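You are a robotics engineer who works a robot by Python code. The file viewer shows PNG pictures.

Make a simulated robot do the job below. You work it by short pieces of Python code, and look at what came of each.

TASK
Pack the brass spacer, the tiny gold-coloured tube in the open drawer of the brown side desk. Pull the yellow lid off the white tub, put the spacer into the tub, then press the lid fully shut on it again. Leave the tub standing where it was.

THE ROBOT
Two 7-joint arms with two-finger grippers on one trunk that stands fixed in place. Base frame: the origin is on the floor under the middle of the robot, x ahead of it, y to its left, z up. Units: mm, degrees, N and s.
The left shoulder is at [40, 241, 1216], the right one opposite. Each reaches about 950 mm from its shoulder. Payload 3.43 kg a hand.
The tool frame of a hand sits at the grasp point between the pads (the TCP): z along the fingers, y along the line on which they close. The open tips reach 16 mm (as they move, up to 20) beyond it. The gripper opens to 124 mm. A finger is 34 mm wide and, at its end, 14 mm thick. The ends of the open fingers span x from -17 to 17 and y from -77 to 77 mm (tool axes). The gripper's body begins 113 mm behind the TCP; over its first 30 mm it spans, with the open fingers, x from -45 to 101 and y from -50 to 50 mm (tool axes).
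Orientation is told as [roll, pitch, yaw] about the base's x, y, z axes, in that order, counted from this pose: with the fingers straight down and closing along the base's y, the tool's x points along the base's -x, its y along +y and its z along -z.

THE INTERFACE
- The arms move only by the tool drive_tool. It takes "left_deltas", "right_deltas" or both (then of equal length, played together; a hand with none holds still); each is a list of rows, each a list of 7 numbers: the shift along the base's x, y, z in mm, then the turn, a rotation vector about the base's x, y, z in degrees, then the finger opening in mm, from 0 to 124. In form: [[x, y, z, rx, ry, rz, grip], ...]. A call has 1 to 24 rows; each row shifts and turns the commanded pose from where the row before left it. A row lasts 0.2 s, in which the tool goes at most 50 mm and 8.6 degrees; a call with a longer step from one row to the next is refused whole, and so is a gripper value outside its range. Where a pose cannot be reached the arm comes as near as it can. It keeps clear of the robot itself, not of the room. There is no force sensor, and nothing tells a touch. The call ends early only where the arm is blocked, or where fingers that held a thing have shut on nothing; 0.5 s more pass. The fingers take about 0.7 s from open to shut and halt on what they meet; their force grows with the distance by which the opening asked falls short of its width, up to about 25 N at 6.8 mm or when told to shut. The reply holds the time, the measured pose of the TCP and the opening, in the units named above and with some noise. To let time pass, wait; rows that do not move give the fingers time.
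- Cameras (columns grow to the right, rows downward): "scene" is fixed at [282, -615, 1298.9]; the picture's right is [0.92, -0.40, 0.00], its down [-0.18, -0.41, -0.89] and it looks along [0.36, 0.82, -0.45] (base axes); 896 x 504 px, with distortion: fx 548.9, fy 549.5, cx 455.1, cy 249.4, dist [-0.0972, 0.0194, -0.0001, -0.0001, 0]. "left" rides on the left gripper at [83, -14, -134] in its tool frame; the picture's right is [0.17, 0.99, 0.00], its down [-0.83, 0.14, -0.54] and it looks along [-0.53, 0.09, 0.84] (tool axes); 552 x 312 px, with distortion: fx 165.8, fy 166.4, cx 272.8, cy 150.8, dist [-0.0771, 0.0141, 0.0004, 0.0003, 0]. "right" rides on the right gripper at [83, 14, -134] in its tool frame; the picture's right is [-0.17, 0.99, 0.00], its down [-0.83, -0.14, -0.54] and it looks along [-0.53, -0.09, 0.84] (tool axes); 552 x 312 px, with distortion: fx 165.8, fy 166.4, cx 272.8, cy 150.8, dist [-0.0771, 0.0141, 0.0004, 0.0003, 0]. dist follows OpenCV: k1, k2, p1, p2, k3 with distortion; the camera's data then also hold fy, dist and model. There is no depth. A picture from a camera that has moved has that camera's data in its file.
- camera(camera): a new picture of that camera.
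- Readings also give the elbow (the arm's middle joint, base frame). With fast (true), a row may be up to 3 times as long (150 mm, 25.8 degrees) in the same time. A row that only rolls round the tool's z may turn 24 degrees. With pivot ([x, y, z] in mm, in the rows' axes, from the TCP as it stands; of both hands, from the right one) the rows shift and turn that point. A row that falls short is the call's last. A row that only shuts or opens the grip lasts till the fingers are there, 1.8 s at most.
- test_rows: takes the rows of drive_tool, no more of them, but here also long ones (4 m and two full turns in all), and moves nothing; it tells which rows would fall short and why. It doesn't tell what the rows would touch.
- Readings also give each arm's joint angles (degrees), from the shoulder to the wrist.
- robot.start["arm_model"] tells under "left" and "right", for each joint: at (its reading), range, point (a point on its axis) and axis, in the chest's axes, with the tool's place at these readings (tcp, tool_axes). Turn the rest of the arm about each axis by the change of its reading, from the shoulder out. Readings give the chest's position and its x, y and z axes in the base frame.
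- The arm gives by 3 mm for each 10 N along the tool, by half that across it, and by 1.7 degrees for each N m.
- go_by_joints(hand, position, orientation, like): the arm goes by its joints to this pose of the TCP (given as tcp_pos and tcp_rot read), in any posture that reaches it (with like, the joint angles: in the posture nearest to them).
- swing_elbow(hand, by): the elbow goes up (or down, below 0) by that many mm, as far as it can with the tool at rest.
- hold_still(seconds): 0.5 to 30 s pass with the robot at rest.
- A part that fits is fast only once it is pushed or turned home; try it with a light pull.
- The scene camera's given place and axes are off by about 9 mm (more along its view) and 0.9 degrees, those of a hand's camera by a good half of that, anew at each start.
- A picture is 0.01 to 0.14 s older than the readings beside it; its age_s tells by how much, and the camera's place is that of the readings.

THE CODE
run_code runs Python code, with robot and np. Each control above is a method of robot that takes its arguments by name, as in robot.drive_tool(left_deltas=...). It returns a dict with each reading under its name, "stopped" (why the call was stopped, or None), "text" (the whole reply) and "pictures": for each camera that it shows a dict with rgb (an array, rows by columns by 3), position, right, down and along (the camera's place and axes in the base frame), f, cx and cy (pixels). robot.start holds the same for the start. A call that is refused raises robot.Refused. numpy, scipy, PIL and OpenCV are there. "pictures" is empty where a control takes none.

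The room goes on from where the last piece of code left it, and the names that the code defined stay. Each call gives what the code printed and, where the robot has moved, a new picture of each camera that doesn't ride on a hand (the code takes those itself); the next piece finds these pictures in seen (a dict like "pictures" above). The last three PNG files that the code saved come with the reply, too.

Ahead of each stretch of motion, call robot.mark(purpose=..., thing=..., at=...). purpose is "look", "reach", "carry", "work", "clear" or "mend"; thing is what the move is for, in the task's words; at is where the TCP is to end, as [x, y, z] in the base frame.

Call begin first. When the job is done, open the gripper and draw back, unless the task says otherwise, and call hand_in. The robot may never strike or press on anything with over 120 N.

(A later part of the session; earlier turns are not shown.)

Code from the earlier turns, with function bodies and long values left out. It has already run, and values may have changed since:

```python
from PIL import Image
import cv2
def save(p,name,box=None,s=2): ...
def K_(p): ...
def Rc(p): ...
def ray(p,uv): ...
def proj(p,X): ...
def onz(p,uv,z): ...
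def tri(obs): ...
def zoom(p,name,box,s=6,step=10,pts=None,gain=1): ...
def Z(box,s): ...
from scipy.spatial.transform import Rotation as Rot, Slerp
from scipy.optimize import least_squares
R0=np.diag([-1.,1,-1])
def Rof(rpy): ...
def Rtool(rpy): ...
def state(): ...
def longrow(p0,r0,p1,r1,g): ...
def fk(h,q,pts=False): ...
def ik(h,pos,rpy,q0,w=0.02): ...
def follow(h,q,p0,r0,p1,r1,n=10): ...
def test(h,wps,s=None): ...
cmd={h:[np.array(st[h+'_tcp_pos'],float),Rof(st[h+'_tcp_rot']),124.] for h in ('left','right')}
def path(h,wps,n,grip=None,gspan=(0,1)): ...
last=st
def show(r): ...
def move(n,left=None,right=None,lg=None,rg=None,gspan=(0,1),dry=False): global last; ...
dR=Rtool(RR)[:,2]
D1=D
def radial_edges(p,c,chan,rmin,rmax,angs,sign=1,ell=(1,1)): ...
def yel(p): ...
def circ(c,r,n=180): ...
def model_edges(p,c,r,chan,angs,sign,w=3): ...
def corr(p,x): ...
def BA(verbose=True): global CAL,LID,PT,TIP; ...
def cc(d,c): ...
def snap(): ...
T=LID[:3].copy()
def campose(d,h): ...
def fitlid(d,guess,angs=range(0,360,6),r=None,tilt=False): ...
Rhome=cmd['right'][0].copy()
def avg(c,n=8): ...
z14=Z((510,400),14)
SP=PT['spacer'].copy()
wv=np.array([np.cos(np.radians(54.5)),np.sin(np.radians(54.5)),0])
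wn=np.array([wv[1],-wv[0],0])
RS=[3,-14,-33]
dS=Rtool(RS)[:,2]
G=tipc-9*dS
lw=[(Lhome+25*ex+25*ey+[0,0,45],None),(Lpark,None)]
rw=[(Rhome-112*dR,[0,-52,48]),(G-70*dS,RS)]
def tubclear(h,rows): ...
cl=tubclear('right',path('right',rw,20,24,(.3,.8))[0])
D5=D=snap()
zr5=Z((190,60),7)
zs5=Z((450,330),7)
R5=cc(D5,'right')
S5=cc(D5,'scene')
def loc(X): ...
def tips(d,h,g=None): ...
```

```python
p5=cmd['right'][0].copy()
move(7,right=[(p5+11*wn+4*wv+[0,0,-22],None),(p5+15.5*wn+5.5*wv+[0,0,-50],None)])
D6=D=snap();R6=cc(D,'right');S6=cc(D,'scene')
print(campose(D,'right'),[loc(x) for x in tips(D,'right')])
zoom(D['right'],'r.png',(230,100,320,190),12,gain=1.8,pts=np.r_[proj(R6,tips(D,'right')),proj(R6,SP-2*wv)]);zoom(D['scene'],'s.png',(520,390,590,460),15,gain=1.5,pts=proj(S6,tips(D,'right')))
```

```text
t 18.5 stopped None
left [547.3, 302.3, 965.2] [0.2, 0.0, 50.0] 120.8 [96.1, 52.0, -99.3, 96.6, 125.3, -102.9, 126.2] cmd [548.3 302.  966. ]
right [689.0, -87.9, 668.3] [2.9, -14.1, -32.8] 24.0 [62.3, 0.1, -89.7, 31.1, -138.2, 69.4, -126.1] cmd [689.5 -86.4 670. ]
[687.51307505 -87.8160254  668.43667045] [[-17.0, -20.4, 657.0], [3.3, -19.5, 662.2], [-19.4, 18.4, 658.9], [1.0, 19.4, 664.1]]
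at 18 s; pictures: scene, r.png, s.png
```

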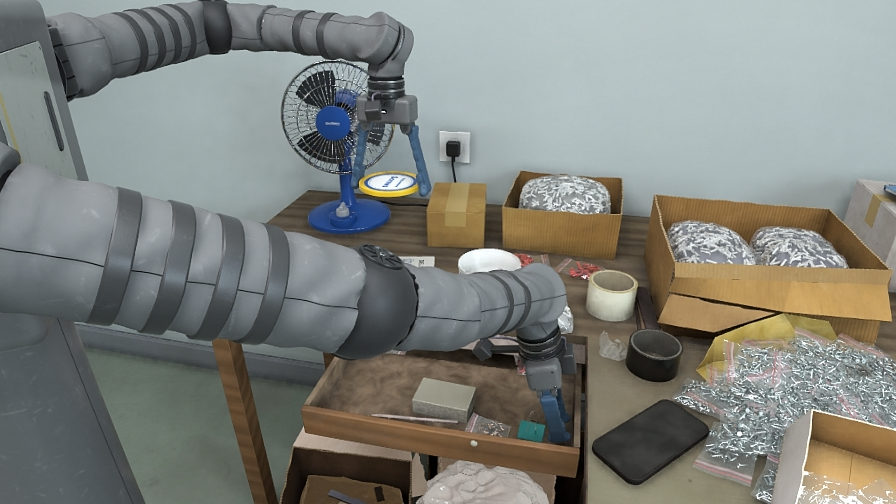

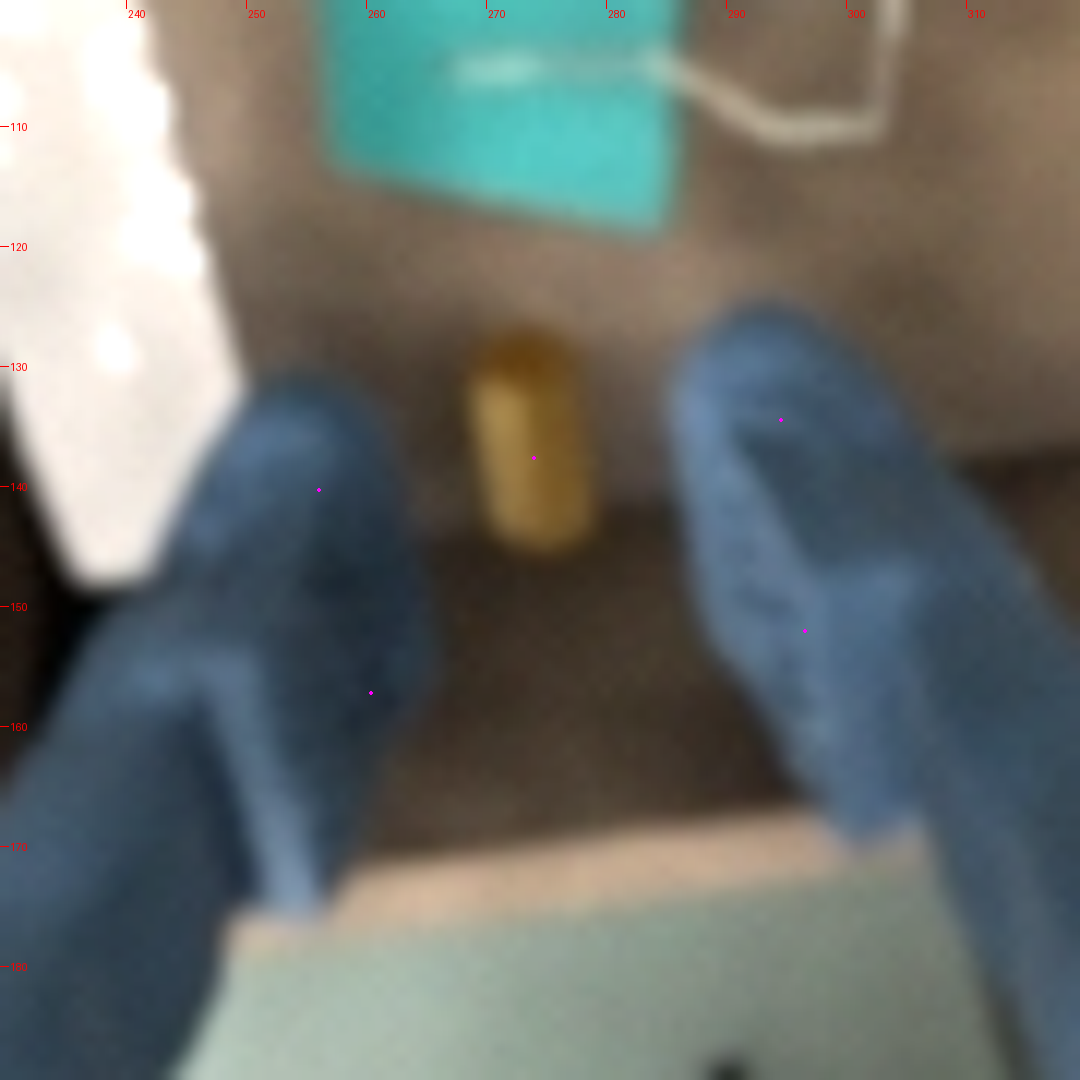

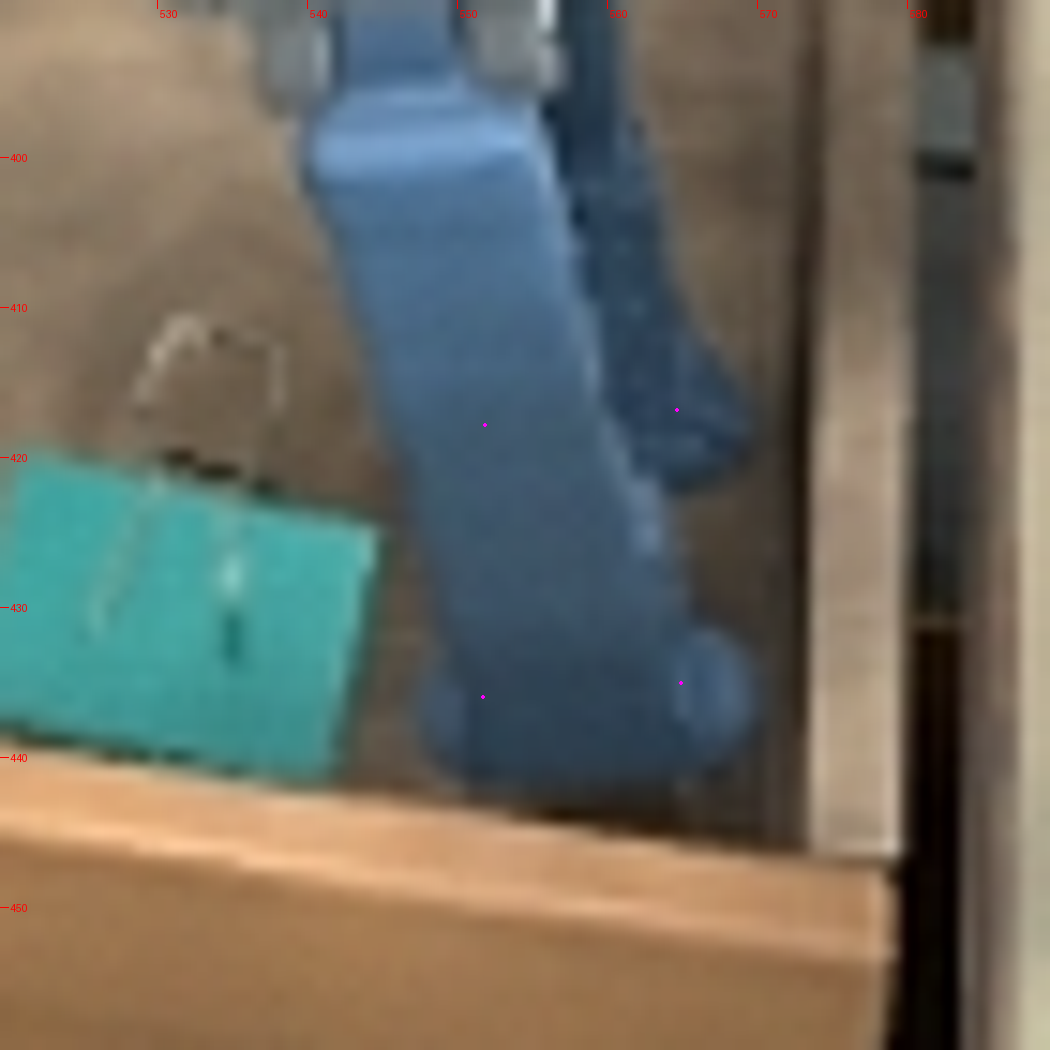

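```python
p6=cmd['right'][0].copy()
move(4,right=[(p6+2*wn+[0,0,-14.5],None)],rg=18)
D7a=snap()
move(1,rg=0)
D7=D=snap();R7=cc(D,'right');S7=cc(D,'scene')
print(campose(D7a,'right'),campose(D,'right'),[loc(x) for x in tips(D,'right')])
zoom(D7a['right'],'r0.png',(230,100,320,190),10,gain=1.8);zoom(D['right'],'r.png',(230,100,320,190),10,gain=1.8);zoom(D['scene'],'s.png',(520,390,590,460),12,gain=1.5)
```

```text
t 19.6 stopped None
left [547.3, 302.1, 965.3] [0.2, 0.0, 50.0] 120.8 [96.1, 52.0, -99.3, 96.6, 125.3, -102.9, 126.2] cmd [548.3 302.  966. ]
right [690.7, -89.1, 657.2] [3.0, -14.0, -32.9] 18.2 [61.2, -3.2, -88.5, 23.5, -136.5, 66.3, -129.3] cmd [691.2 -87.5 655.5]
t 20.5 stopped None
left [547.1, 302.4, 965.3] [0.2, 0.0, 50.0] 120.8 [96.0, 52.1, -99.3, 96.6, 125.3, -102.9, 126.2] cmd [548.3 302.  966. ]
right [690.6, -87.3, 657.1] [3.1, -14.1, -32.8] 0.2 [61.3, -3.2, -88.6, 23.7, -136.5, 66.4, -129.3] cmd [691.2 -87.5 655.5]
[688.46360772 -88.87513273 656.02713843] [688.77247678 -88.12445079 657.11308104] [[-16.8, -7.1, 646.4], [3.6, -6.2, 651.5], [-17.7, 8.0, 647.2], [2.6, 9.0, 652.3]]
at 20 s; pictures: scene, r0.png, r.png, s.png
```

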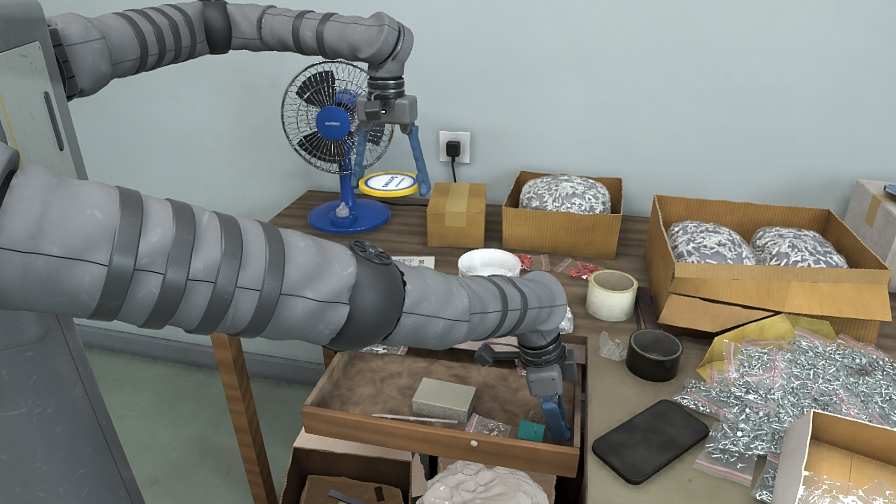

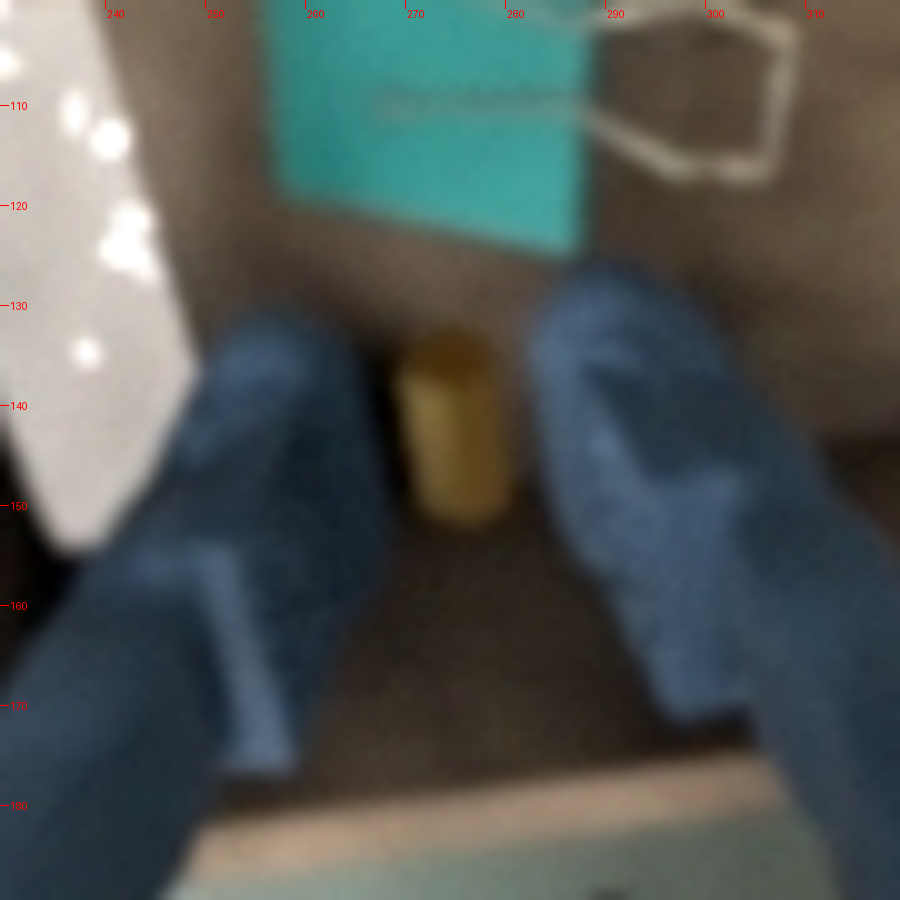

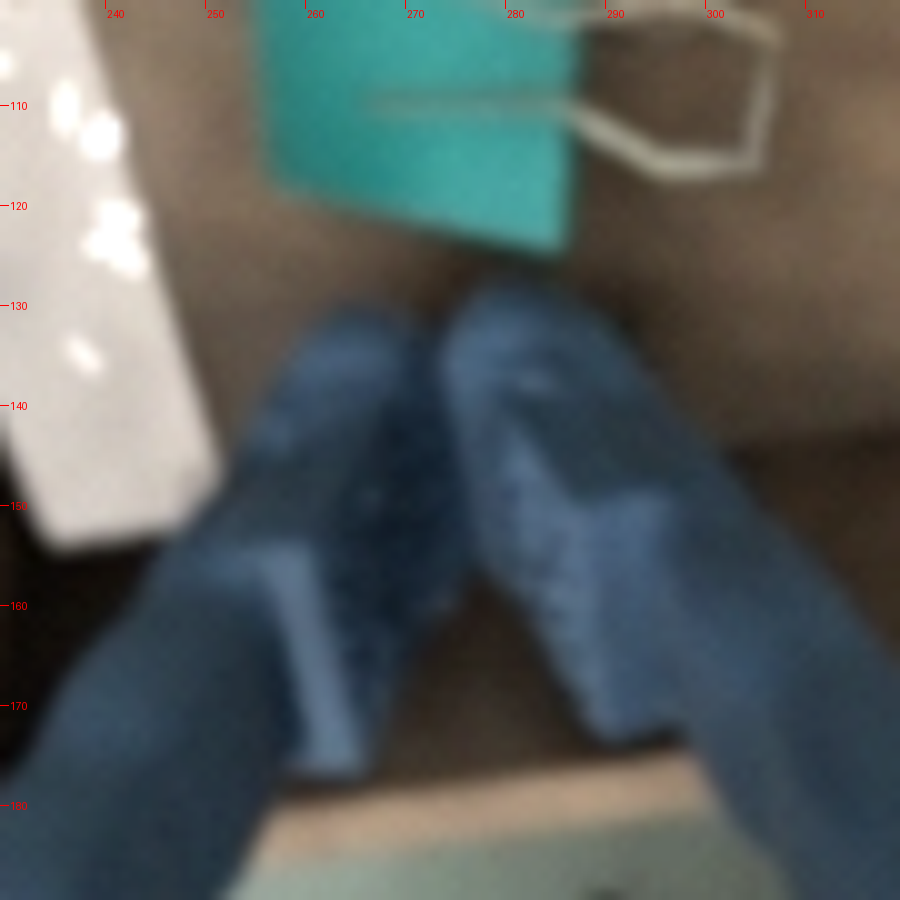

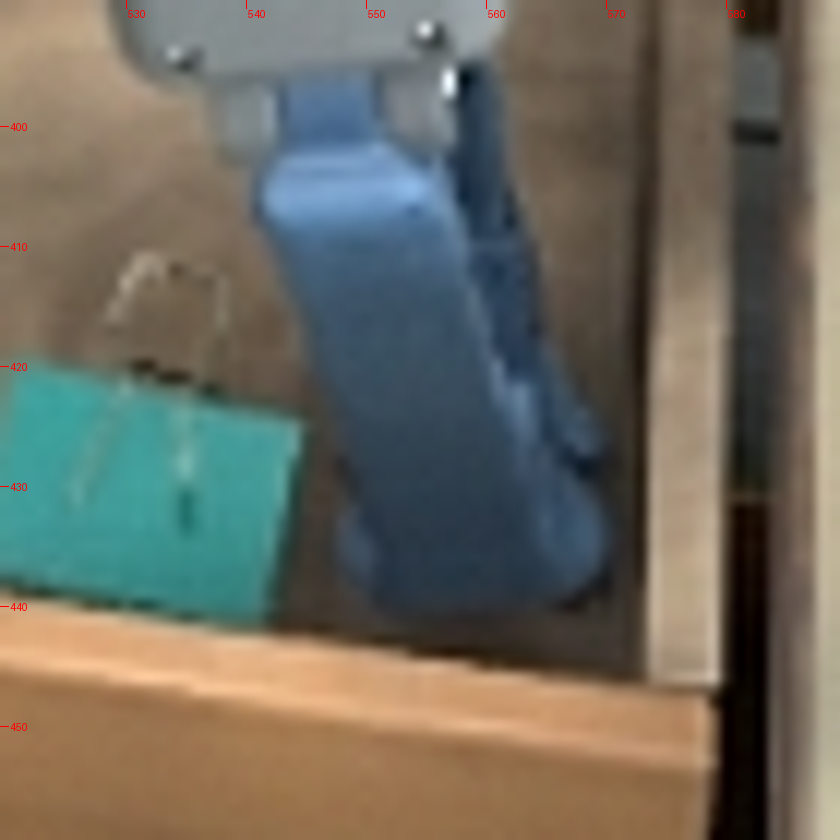

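```python
robot.mark(purpose='mend',thing='brass spacer',at=[692,-89,652])
move(1,rg=18)
D8a=snap()
zoom(D8a['right'],'r0.png',(230,100,320,190),10,gain=1.8);zoom(D8a['scene'],'s.png',(520,390,590,460),12,gain=1.5)
```

```text
t 21.2 stopped None
left [547.3, 302.2, 965.2] [0.2, 0.0, 50.0] 120.8 [96.0, 52.0, -99.3, 96.6, 125.3, -102.9, 126.2] cmd [548.3 302.  966. ]
right [689.7, -89.0, 655.1] [3.1, -14.0, -32.8] 17.9 [61.1, -3.2, -88.5, 23.4, -136.5, 66.1, -129.4] cmd [691.2 -87.5 655.5]
at 21 s; pictures: scene, r0.png, s.png
```

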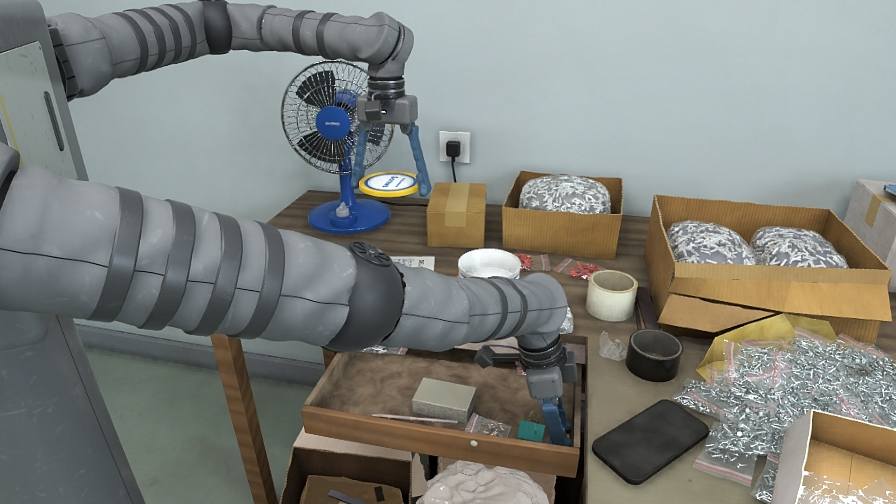

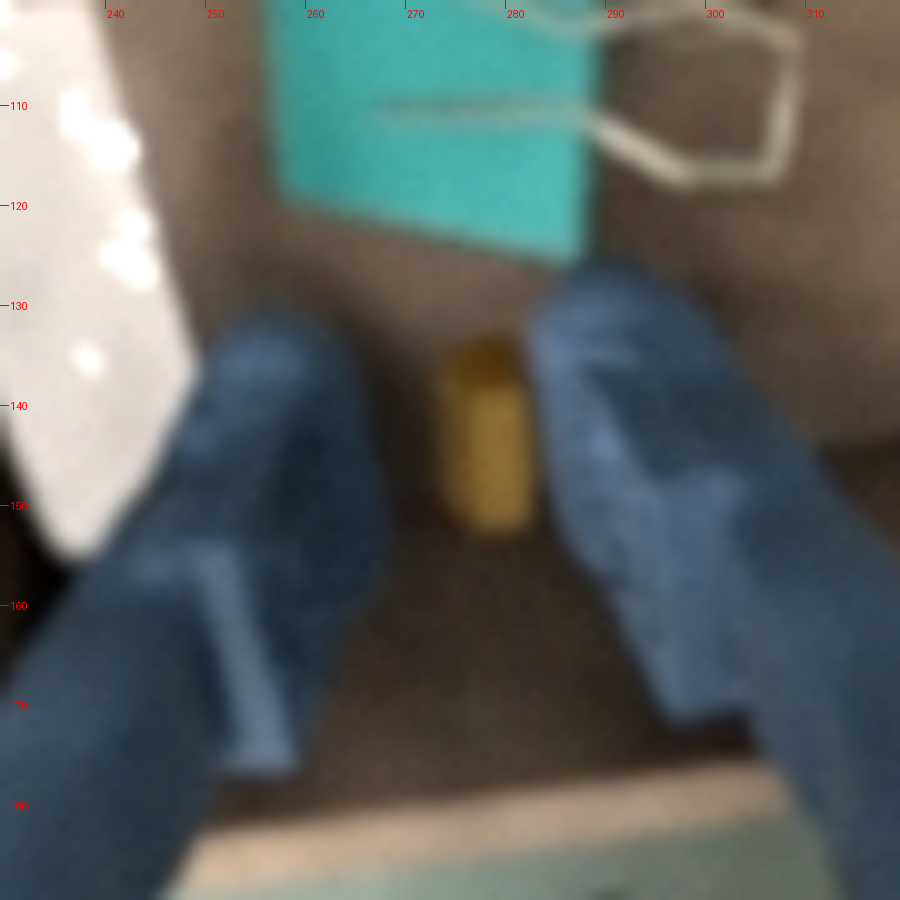

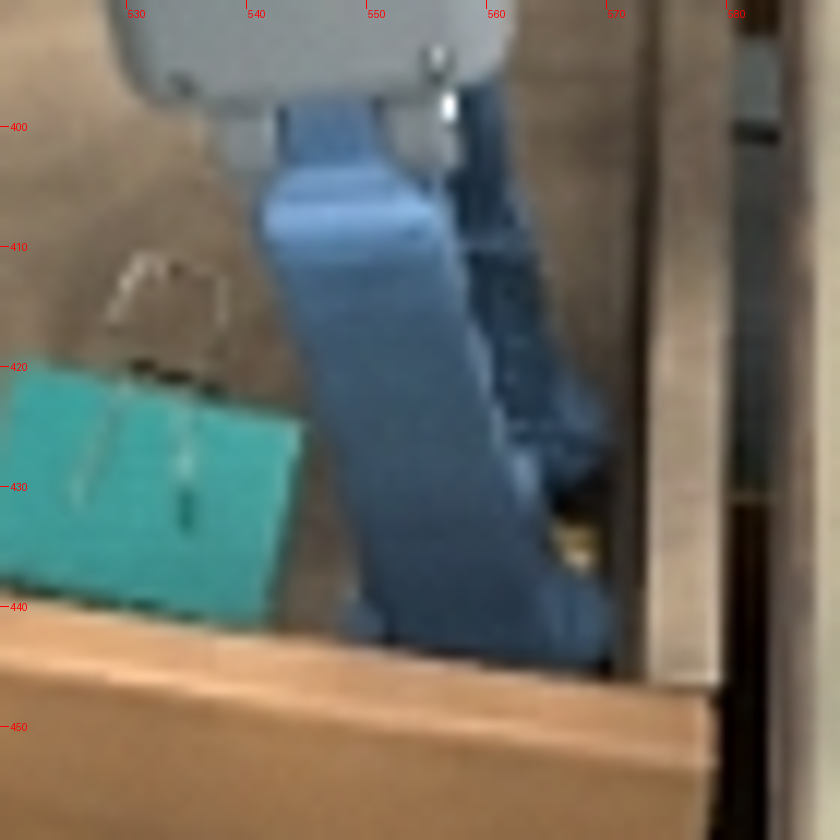

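```python
p8=cmd['right'][0].copy()
move(3,right=[(p8+2*wn+3*wv+[0,0,-4.5],None)])
D8=D=snap()
print(campose(D8a,'right'),campose(D,'right'),[loc(x) for x in tips(D,'right')])
zoom(D['right'],'r0.png',(230,100,320,190),10,gain=1.8);zoom(D['scene'],'s.png',(520,390,590,460),12,gain=1.5)
def shift(a,b,box):
    A=cv2.cvtColor(a['rgb'],cv2.COLOR_RGB2GRAY).astype(np.float32);B=cv2.cvtColor(b['rgb'],cv2.COLOR_RGB2GRAY).astype(np.float32)
    t=A[box[1]:box[3],box[0]:box[2]];m=cv2.matchTemplate(B,t,cv2.TM_CCOEFF_NORMED);_,_,_,l=cv2.minMaxLoc(m)
    W=np.array([[1,0,l[0]],[0,1,l[1]]],np.float32);c,W=cv2.findTransformECC(t,B,W,cv2.MOTION_TRANSLATION,(3,100,1e-5),None,1)
    return (W[:,2]-box[:2]).round(2),round(c,3)
for d in (D6,D7a,D7,D8a,D8): print(shift(D8['scene'],d['scene'],(530,350,560,392)),proj(S7,campose(d,'right')-130*dS)[0]-proj(S7,campose(D8,'right')-130*dS)[0])
```

```text
t 22.8 stopped None
left [547.2, 302.3, 965.3] [0.2, 0.0, 50.0] 120.8 [96.1, 52.1, -99.4, 96.6, 125.3, -102.9, 126.2] cmd [548.3 302.  966. ]
right [693.5, -89.2, 651.9] [3.1, -14.0, -32.8] 17.9 [62.5, -8.5, -100.3, 12.6, -119.8, 61.4, -133.6] cmd [694.5 -86.3 651. ]
[689.2105337  -88.4200856  655.71553742] [692.6105337  -88.7200856  651.71553742] [[-12.8, -15.8, 640.7], [7.5, -14.8, 645.8], [-14.8, 17.0, 642.5], [5.6, 17.9, 647.6]]
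(array([-2.73, -8.82]), 0.965) [-2.34170885 -8.34367123]
(array([-1.66, -1.17]), 0.97) [-2.08174969 -1.4971163 ]
(array([-1.78, -2.2 ]), 0.963) [-2.10945704 -2.41459911]
(array([-1.43, -0.12]), 0.978) [-1.82973452 -1.63730266]
(array([0., 0.]), 1.0) [0. 0.]
at 23 s; pictures: scene, r0.png, s.png
```

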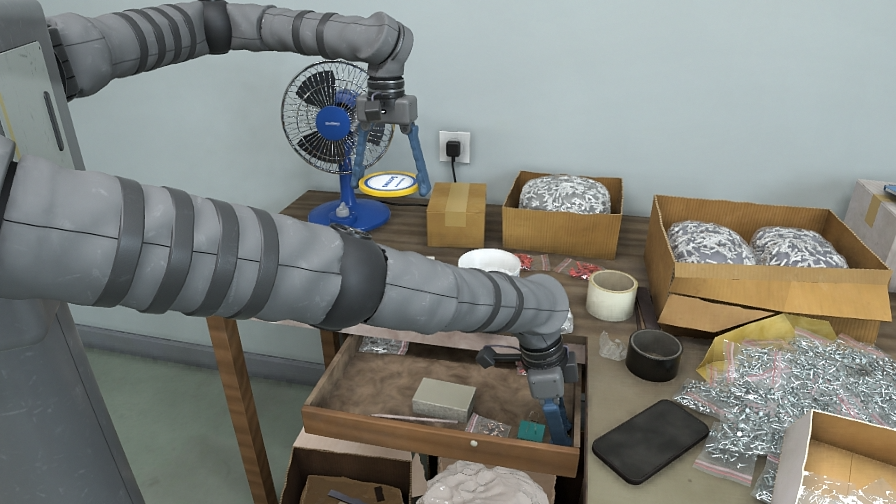

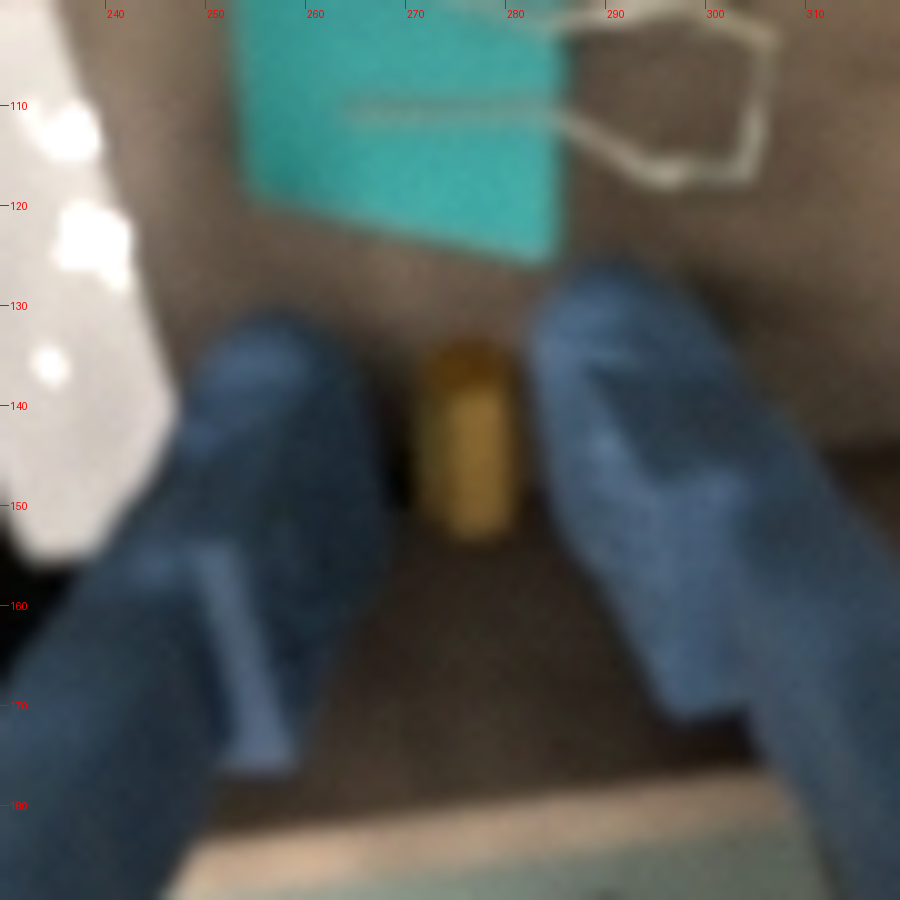

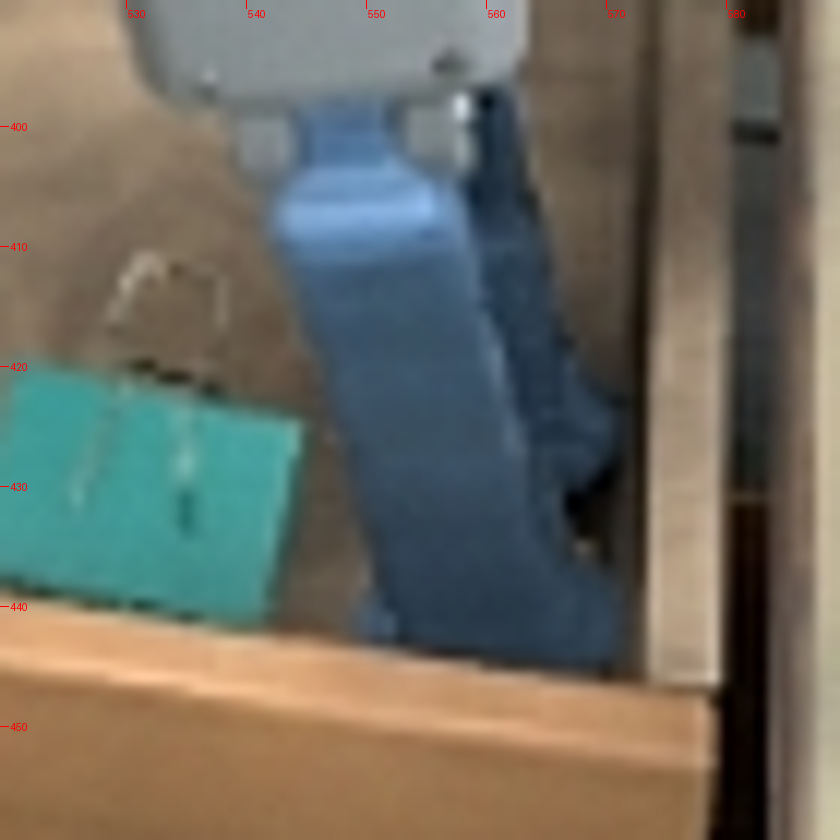

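```python
move(3,rg=2)
D9=D=snap()
zoom(D['right'],'r0.png',(230,100,320,190),10,gain=1.8);zoom(D['scene'],'s.png',(520,390,590,460),12,gain=1.5)
print(shift(D8['scene'],D['scene'],(530,350,560,392)))
```

```text
t 24.2 stopped None
left [547.2, 302.3, 965.3] [0.2, 0.0, 50.0] 120.8 [96.0, 52.0, -99.3, 96.6, 125.3, -102.9, 126.2] cmd [548.3 302.  966. ]
right [693.3, -88.3, 652.2] [3.2, -14.0, -33.2] 9.6 [62.3, -9.1, -99.9, 11.2, -119.6, 61.2, -134.0] cmd [694.5 -86.3 651. ]
(array([-0.23,  0.61]), 0.978)
at 24 s; pictures: scene, r0.png, s.png
```

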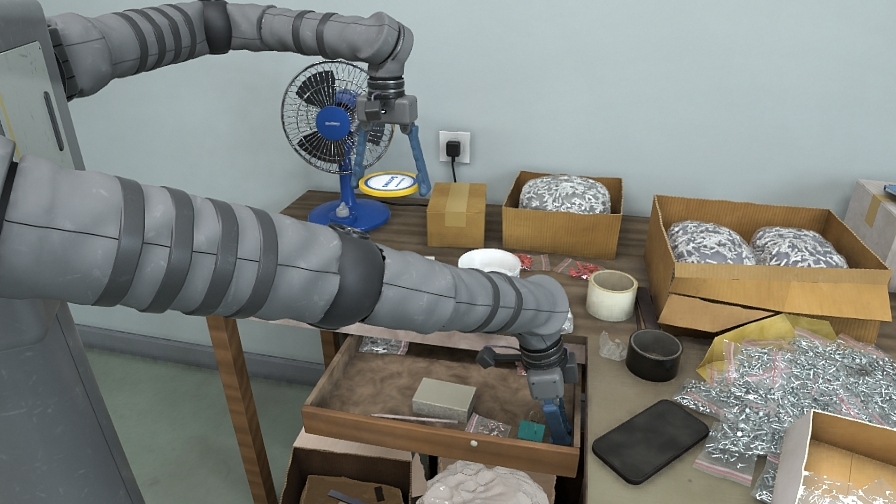

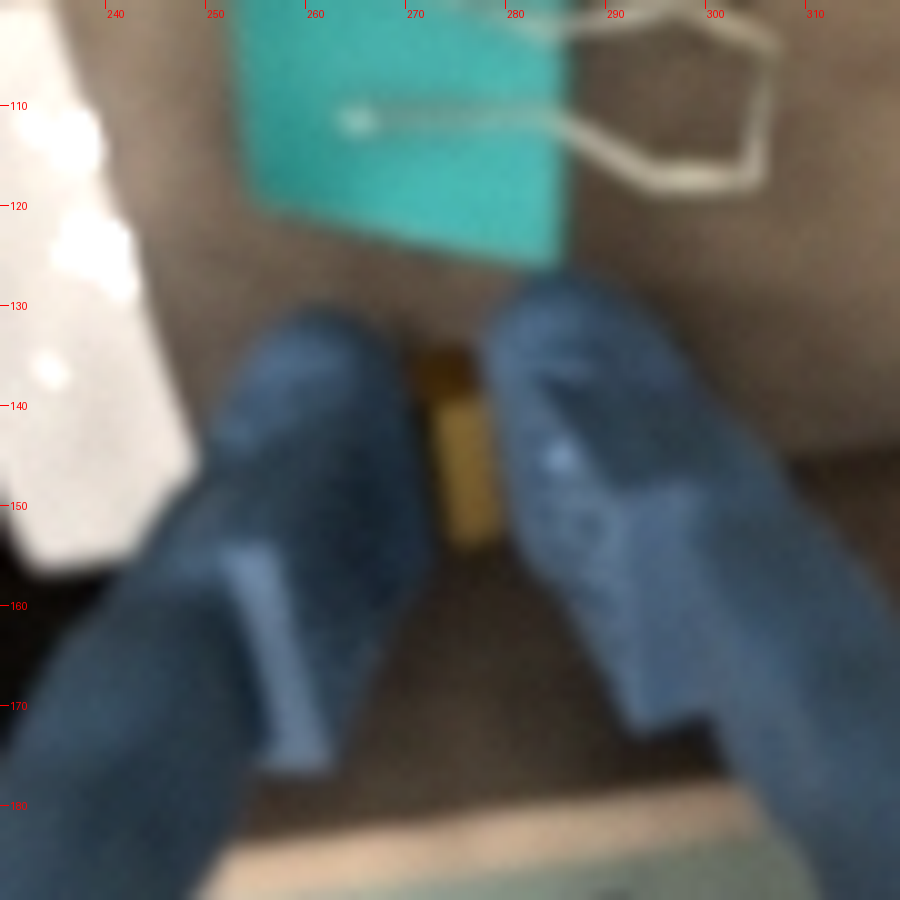

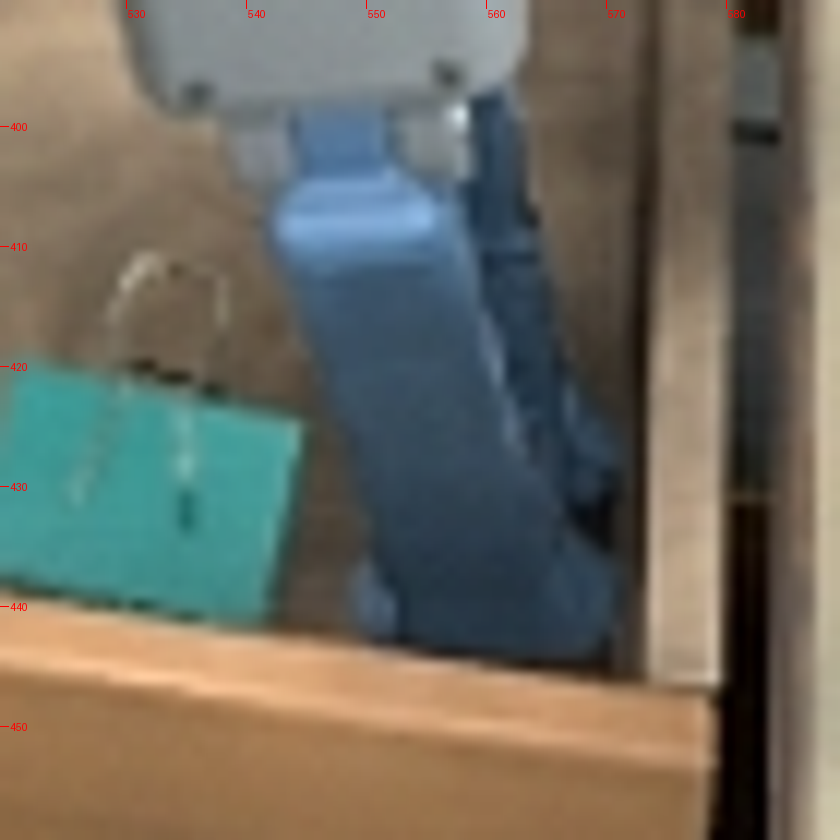

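```python
Lc=cc(D9,'left');TC=np.array([670.8,135.8])
zoom(D9['left'],'l.png',(70,0,210,110),8,pts=np.r_[proj(Lc,circ([*TC,856],54,60)),proj(Lc,circ([*TC,750],46,60))])
def fingerpts(g):
    X=[]
    for s in np.linspace(0,1,23):
        y=(g/2+14.5)*(1-s)+53*s;z=10-110*s
        for x in(-14,14):
            for sy in(-1,1):X.append([x,sy*y,z])
    for x in(-17.5,17.5):
        for sy in(-1,1):X.append([x,sy*(g/2+9),11])
    return np.array(X)
FP=fingerpts(18)
def clear(p,rpy):
    X=p+FP@Rtool(rpy).T;r=np.linalg.norm(X[:,:2]-TC,axis=1);ri=np.interp(X[:,2],[748,856],[46.5,53])
    return np.min(ri-r+np.maximum(X[:,2]-856,0))
SH=np.array([39.2,-242.3,1215.5])
def wd(p,rpy): return np.linalg.norm(p-245*Rtool(rpy)[:,2]-SH)
print('now',wd(np.array(last['right_tcp_pos']),last['right_tcp_rot']))
from scipy.optimize import minimize
for yaw in(-30,-10,5):
  for z in(785,792,800):
    s=minimize(lambda x:-clear(np.array([x[0],x[1],z]),[x[2],x[3],yaw])+max(0,wd(np.array([x[0],x[1],z]),[x[2],x[3],yaw])-694),[683,143,10,-16],method='Nelder-Mead')
    x=s.x;print(yaw,z,x.round(1),round(-s.fun,1))
```

```text
now 702.4053622436255
-30 785 [693.3 153.7  19.5 -16.4] -8.8
-30 792 [689.3 152.4  18.  -15.3] -4.4
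-30 800 [685.3 149.5  16.  -14.5] 0.9
-10 785 [673.8 157.2  13.6 -15.5] -6.5
-10 792 [683.8 151.4  11.8 -18.3] -0.3
-10 800 [682.6 147.6  10.6 -17.4] 3.8
5 785 [688.5 147.8   5.9 -22.8] -2.0
5 792 [689.5 144.    4.3 -22.3] 2.1
5 800 [682.3 147.4   7.8 -18.9] 4.6
at 24 s; pictures: l.png
```

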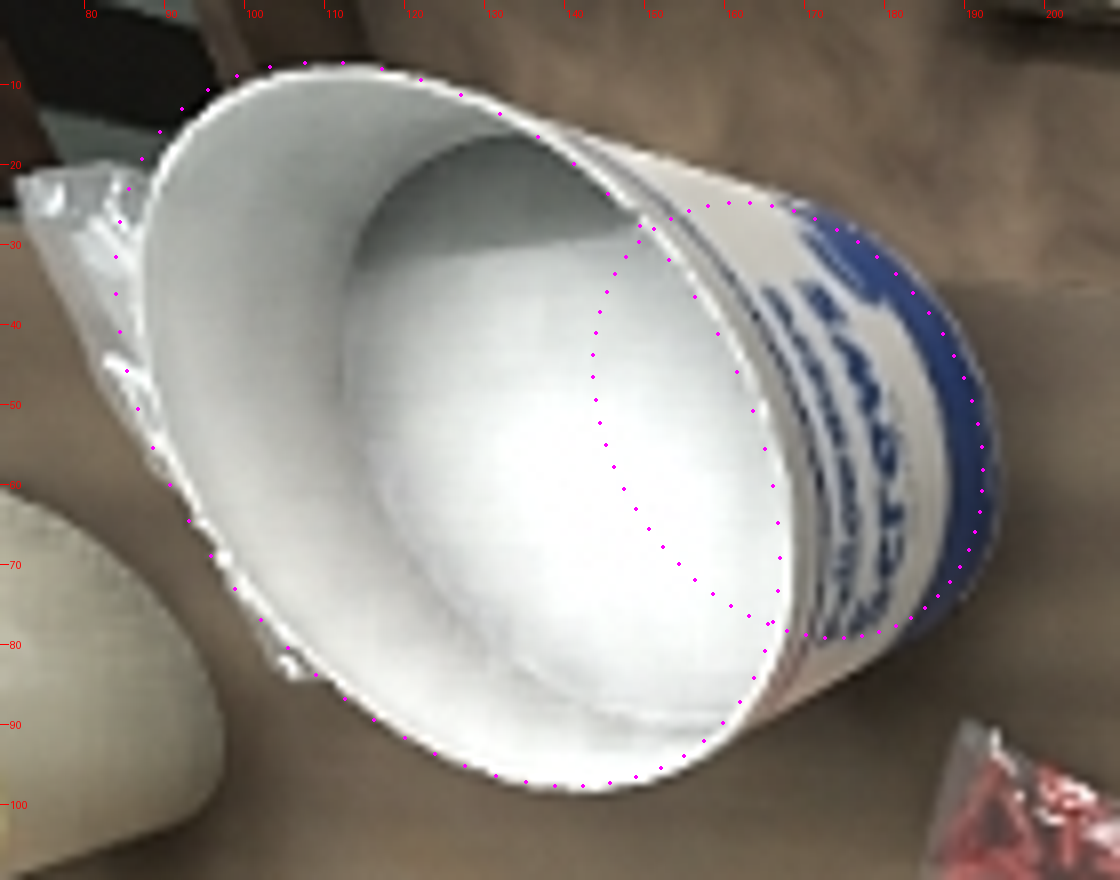

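```python
z8=Z((70,0),8)
rim=[z8(*u) for u in [(145,260),(175,135),(250,80),(340,69),(450,90),(560,152),(650,233),(730,345),(780,465),(791,570),(765,680),(690,760),(590,789),(460,765),(330,685),(215,545),(160,400)]]
flo=[z8(*u) for u in [(500,134),(440,152),(385,200),(352,270),(343,360),(360,470),(410,570),(490,660),(590,715),(680,731)]]
for n,e in (('rim',rim),('floor',flo)):
    s=least_squares(lambda x:[np.linalg.norm(onz(Lc,uv,x[0])[:2]-TC)-x[1] for uv in e],[830,50]);print(n,s.x,np.std(s.fun))
    s=least_squares(lambda x:[np.linalg.norm(onz(Lc,uv,x[0])[:2]-x[2:])-x[1] for uv in e]+[(x[0]-(855 if n=='rim' else 815))],[830,50,*TC]);print(n,s.x,np.std(s.fun))
zoom(D9['scene'],'s.png',(440,230,540,300),10,pts=proj(cc(D9,'scene'),circ([*TC,854],54,60)),gain=.8)
```

```text
rim [853.38143959  54.16357478] 1.0020446519639294
rim [855.03352016  53.89651629 670.11980811 137.31016585] 0.6741266332581805
floor [818.77268378  50.87222773] 1.937052526898118
floor [815.02858069  52.30135951 673.46504451 137.06761319] 0.859061108886529
at 24 s; pictures: s.png
```

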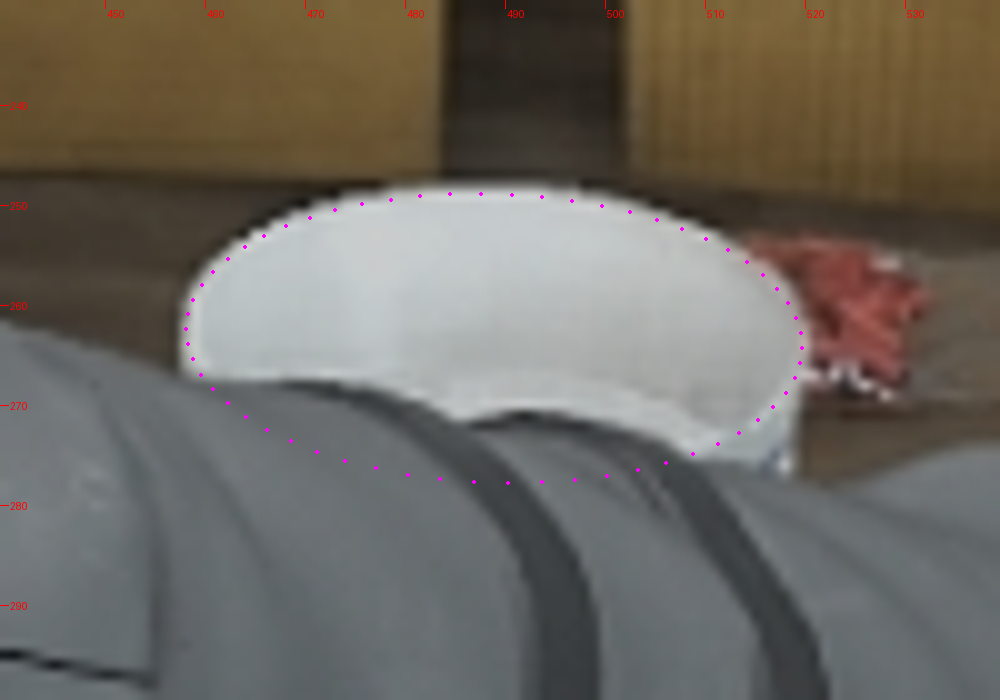

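```python
RD=[8,-14,-10];dD=Rtool(RD)[:,2]
p9=cmd['right'][0].copy()
drop=np.array([670.5,136.3,830])-13*dD;print(drop,wd(drop,RD))
robot.mark(purpose='carry',thing='brass spacer',at=[float(x) for x in drop.round()])
move(20,right=[(p9-60*dS,RS),([660,-45,850],[5,-14,-26]),([659,40,905],[7,-14,-17]),(drop-50*dD,RD)])
D10=D=snap();zoom(D['left'],'l.png',(0,0,220,130),6);zoom(D['right'],'r.png',(190,60,370,220),6,gain=1);zoom(D['scene'],'s.png',(430,200,570,340),7)
```

```text
[667.11876351 135.05904231 842.49108737] 680.1075465410166
t 28.6 stopped None
left [547.3, 302.3, 965.2] [0.2, 0.0, 50.0] 120.8 [96.1, 52.0, -99.4, 96.6, 125.3, -102.9, 126.2] cmd [548.3 302.  966. ]
right [655.6, 128.9, 890.9] [7.7, -13.6, -10.2] 0.1 [87.0, -8.5, -103.0, 50.6, -117.4, 78.6, -130.8] cmd [654.1 130.3 890.5]
at 29 s; pictures: scene, l.png, r.png, s.png
```

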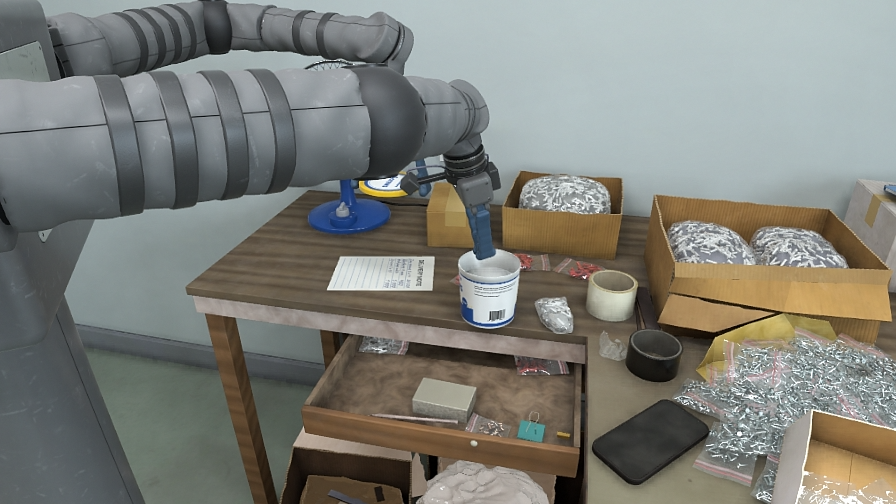

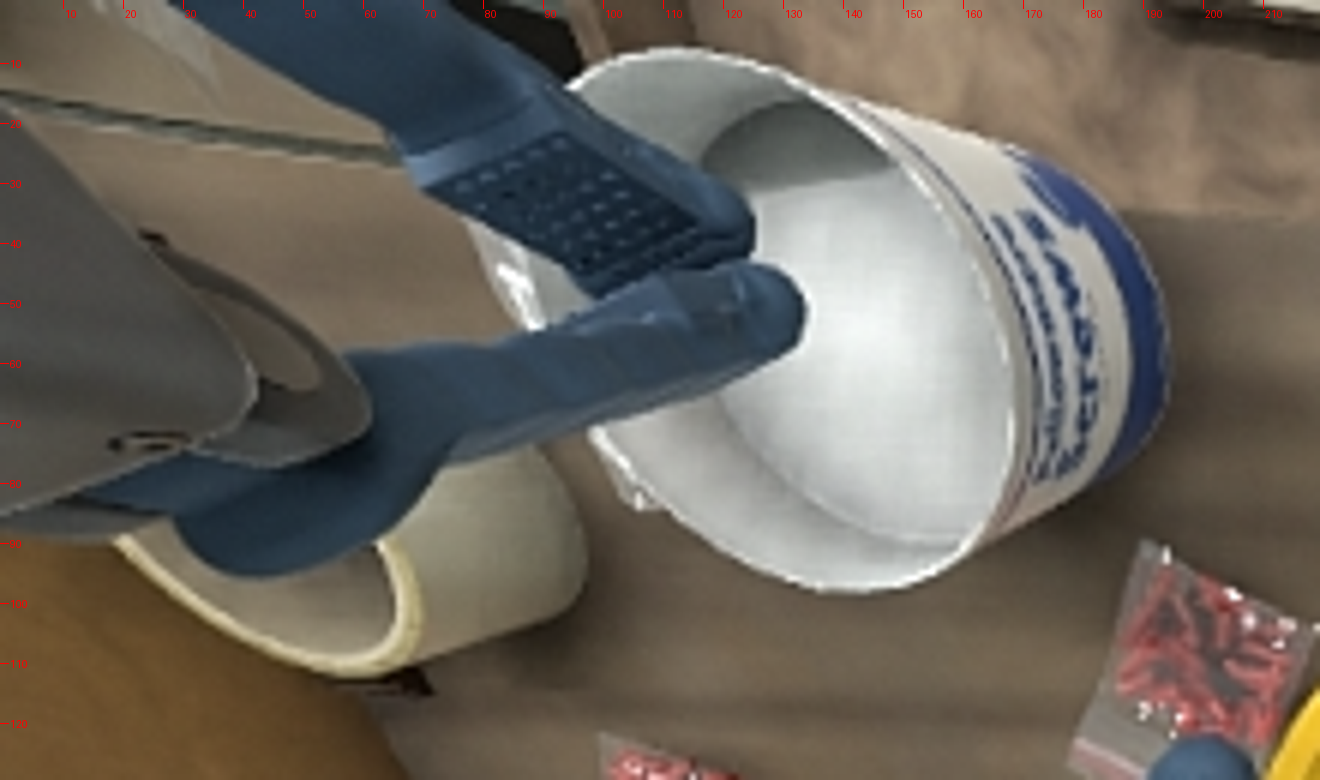

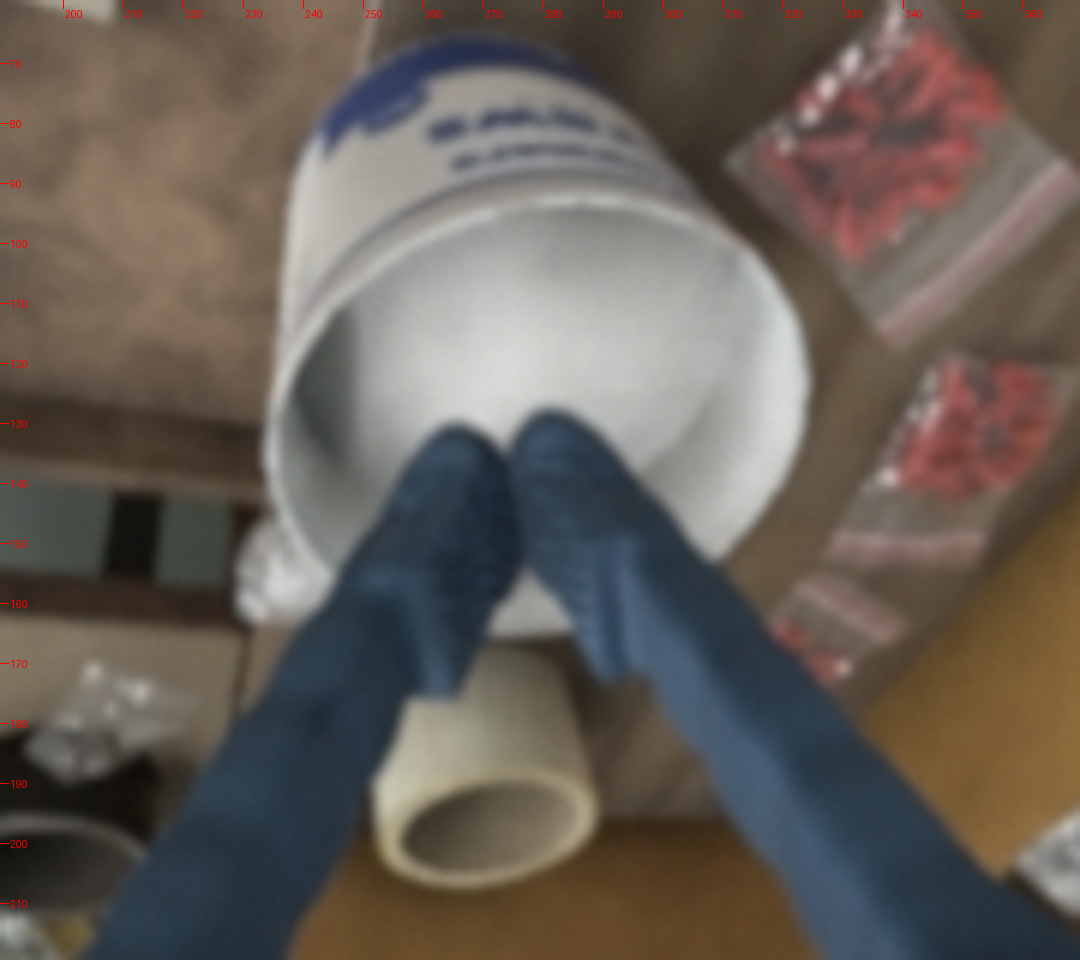

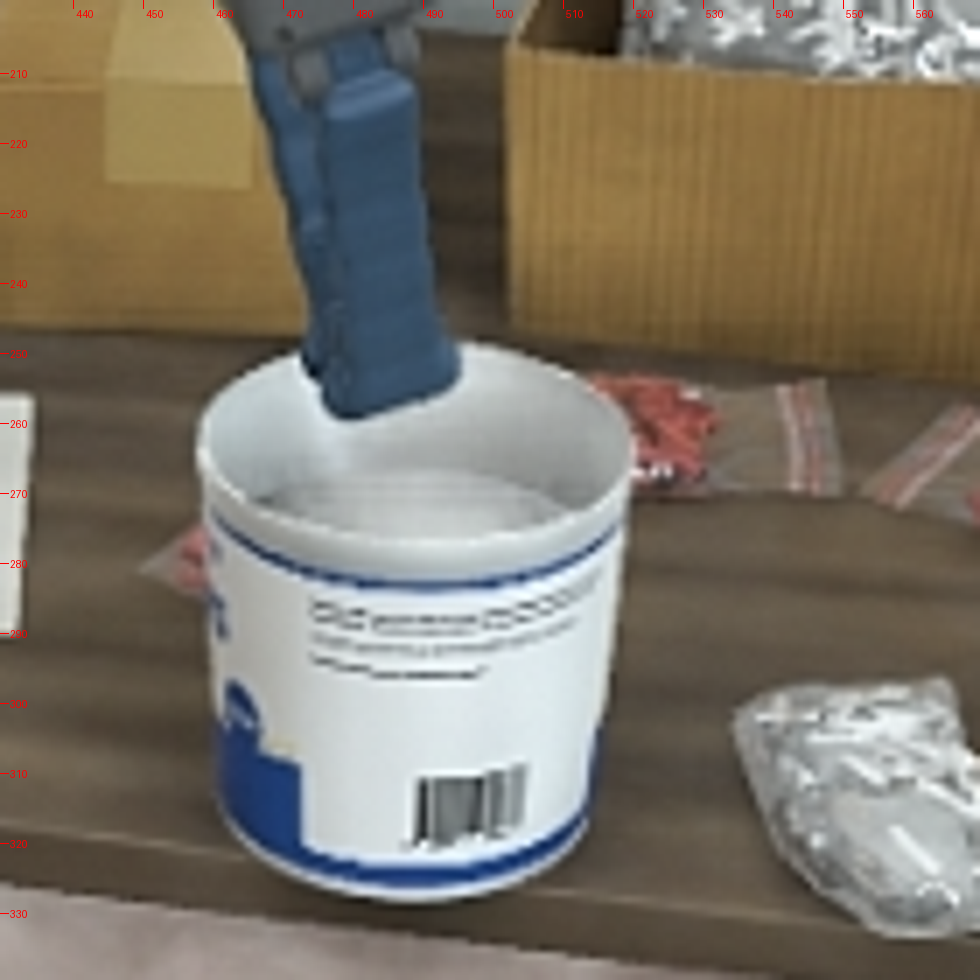

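```python
print(last['text'])
LA=avg('left');SA=avg('scene');RA=avg('right')
zoom(LA,'l.png',(60,5,140,75),14,gain=2.0);zoom(SA,'s.png',(510,400,600,470),14);
a=Image.fromarray(np.clip(D1['scene']['rgb']*1.3,0,255).astype(np.uint8)).crop((515,210,550,250)).resize((560,640),Image.LANCZOS)
b=Image.fromarray(np.clip(D1['left']['rgb']*1.5,0,255).astype(np.uint8)).crop((330,5,380,70)).resize((500,650),Image.LANCZOS)
c=Image.fromarray(np.clip(D1['left']['rgb']*1.5,0,255).astype(np.uint8)).crop((200,0,240,45)).resize((480,540),Image.LANCZOS)
im=Image.new('RGB',(1540,650));im.paste(a,(0,0));im.paste(b,(560,0));im.paste(c,(1060,0));im.save('f.png')
```

```text
time_s: 28.6
left_tcp_pos: [547.3, 302.3, 965.2]
left_tcp_rot: [0.2, 0.0, 50.0]
left_grip_width: 120.8
left_joint angles: [96.1, 52.0, -99.4, 96.6, 125.3, -102.9, 126.2]
left_elbow: [289.9, 513.5, 1234.2]
right_tcp_pos: [655.6, 128.9, 890.9]
right_tcp_rot: [7.7, -13.6, -10.2]
right_grip_width: 0.1
right_joint angles: [87.0, -8.5, -103.0, 50.6, -117.4, 78.6, -130.8]
right_elbow: [396.6, -156.3, 1187.9]
right joints allow a turn about the tool's z of: [320.0, -40.0]
chest position: [-0.8, -0.9, 1215.5]
chest axes: [[1.0, 0.0, 0.0], [0.0, 1.0, -0.0001], [0.0, 0.0001, 1.0]]
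at 29 s; pictures: l.png, s.png, f.png
```

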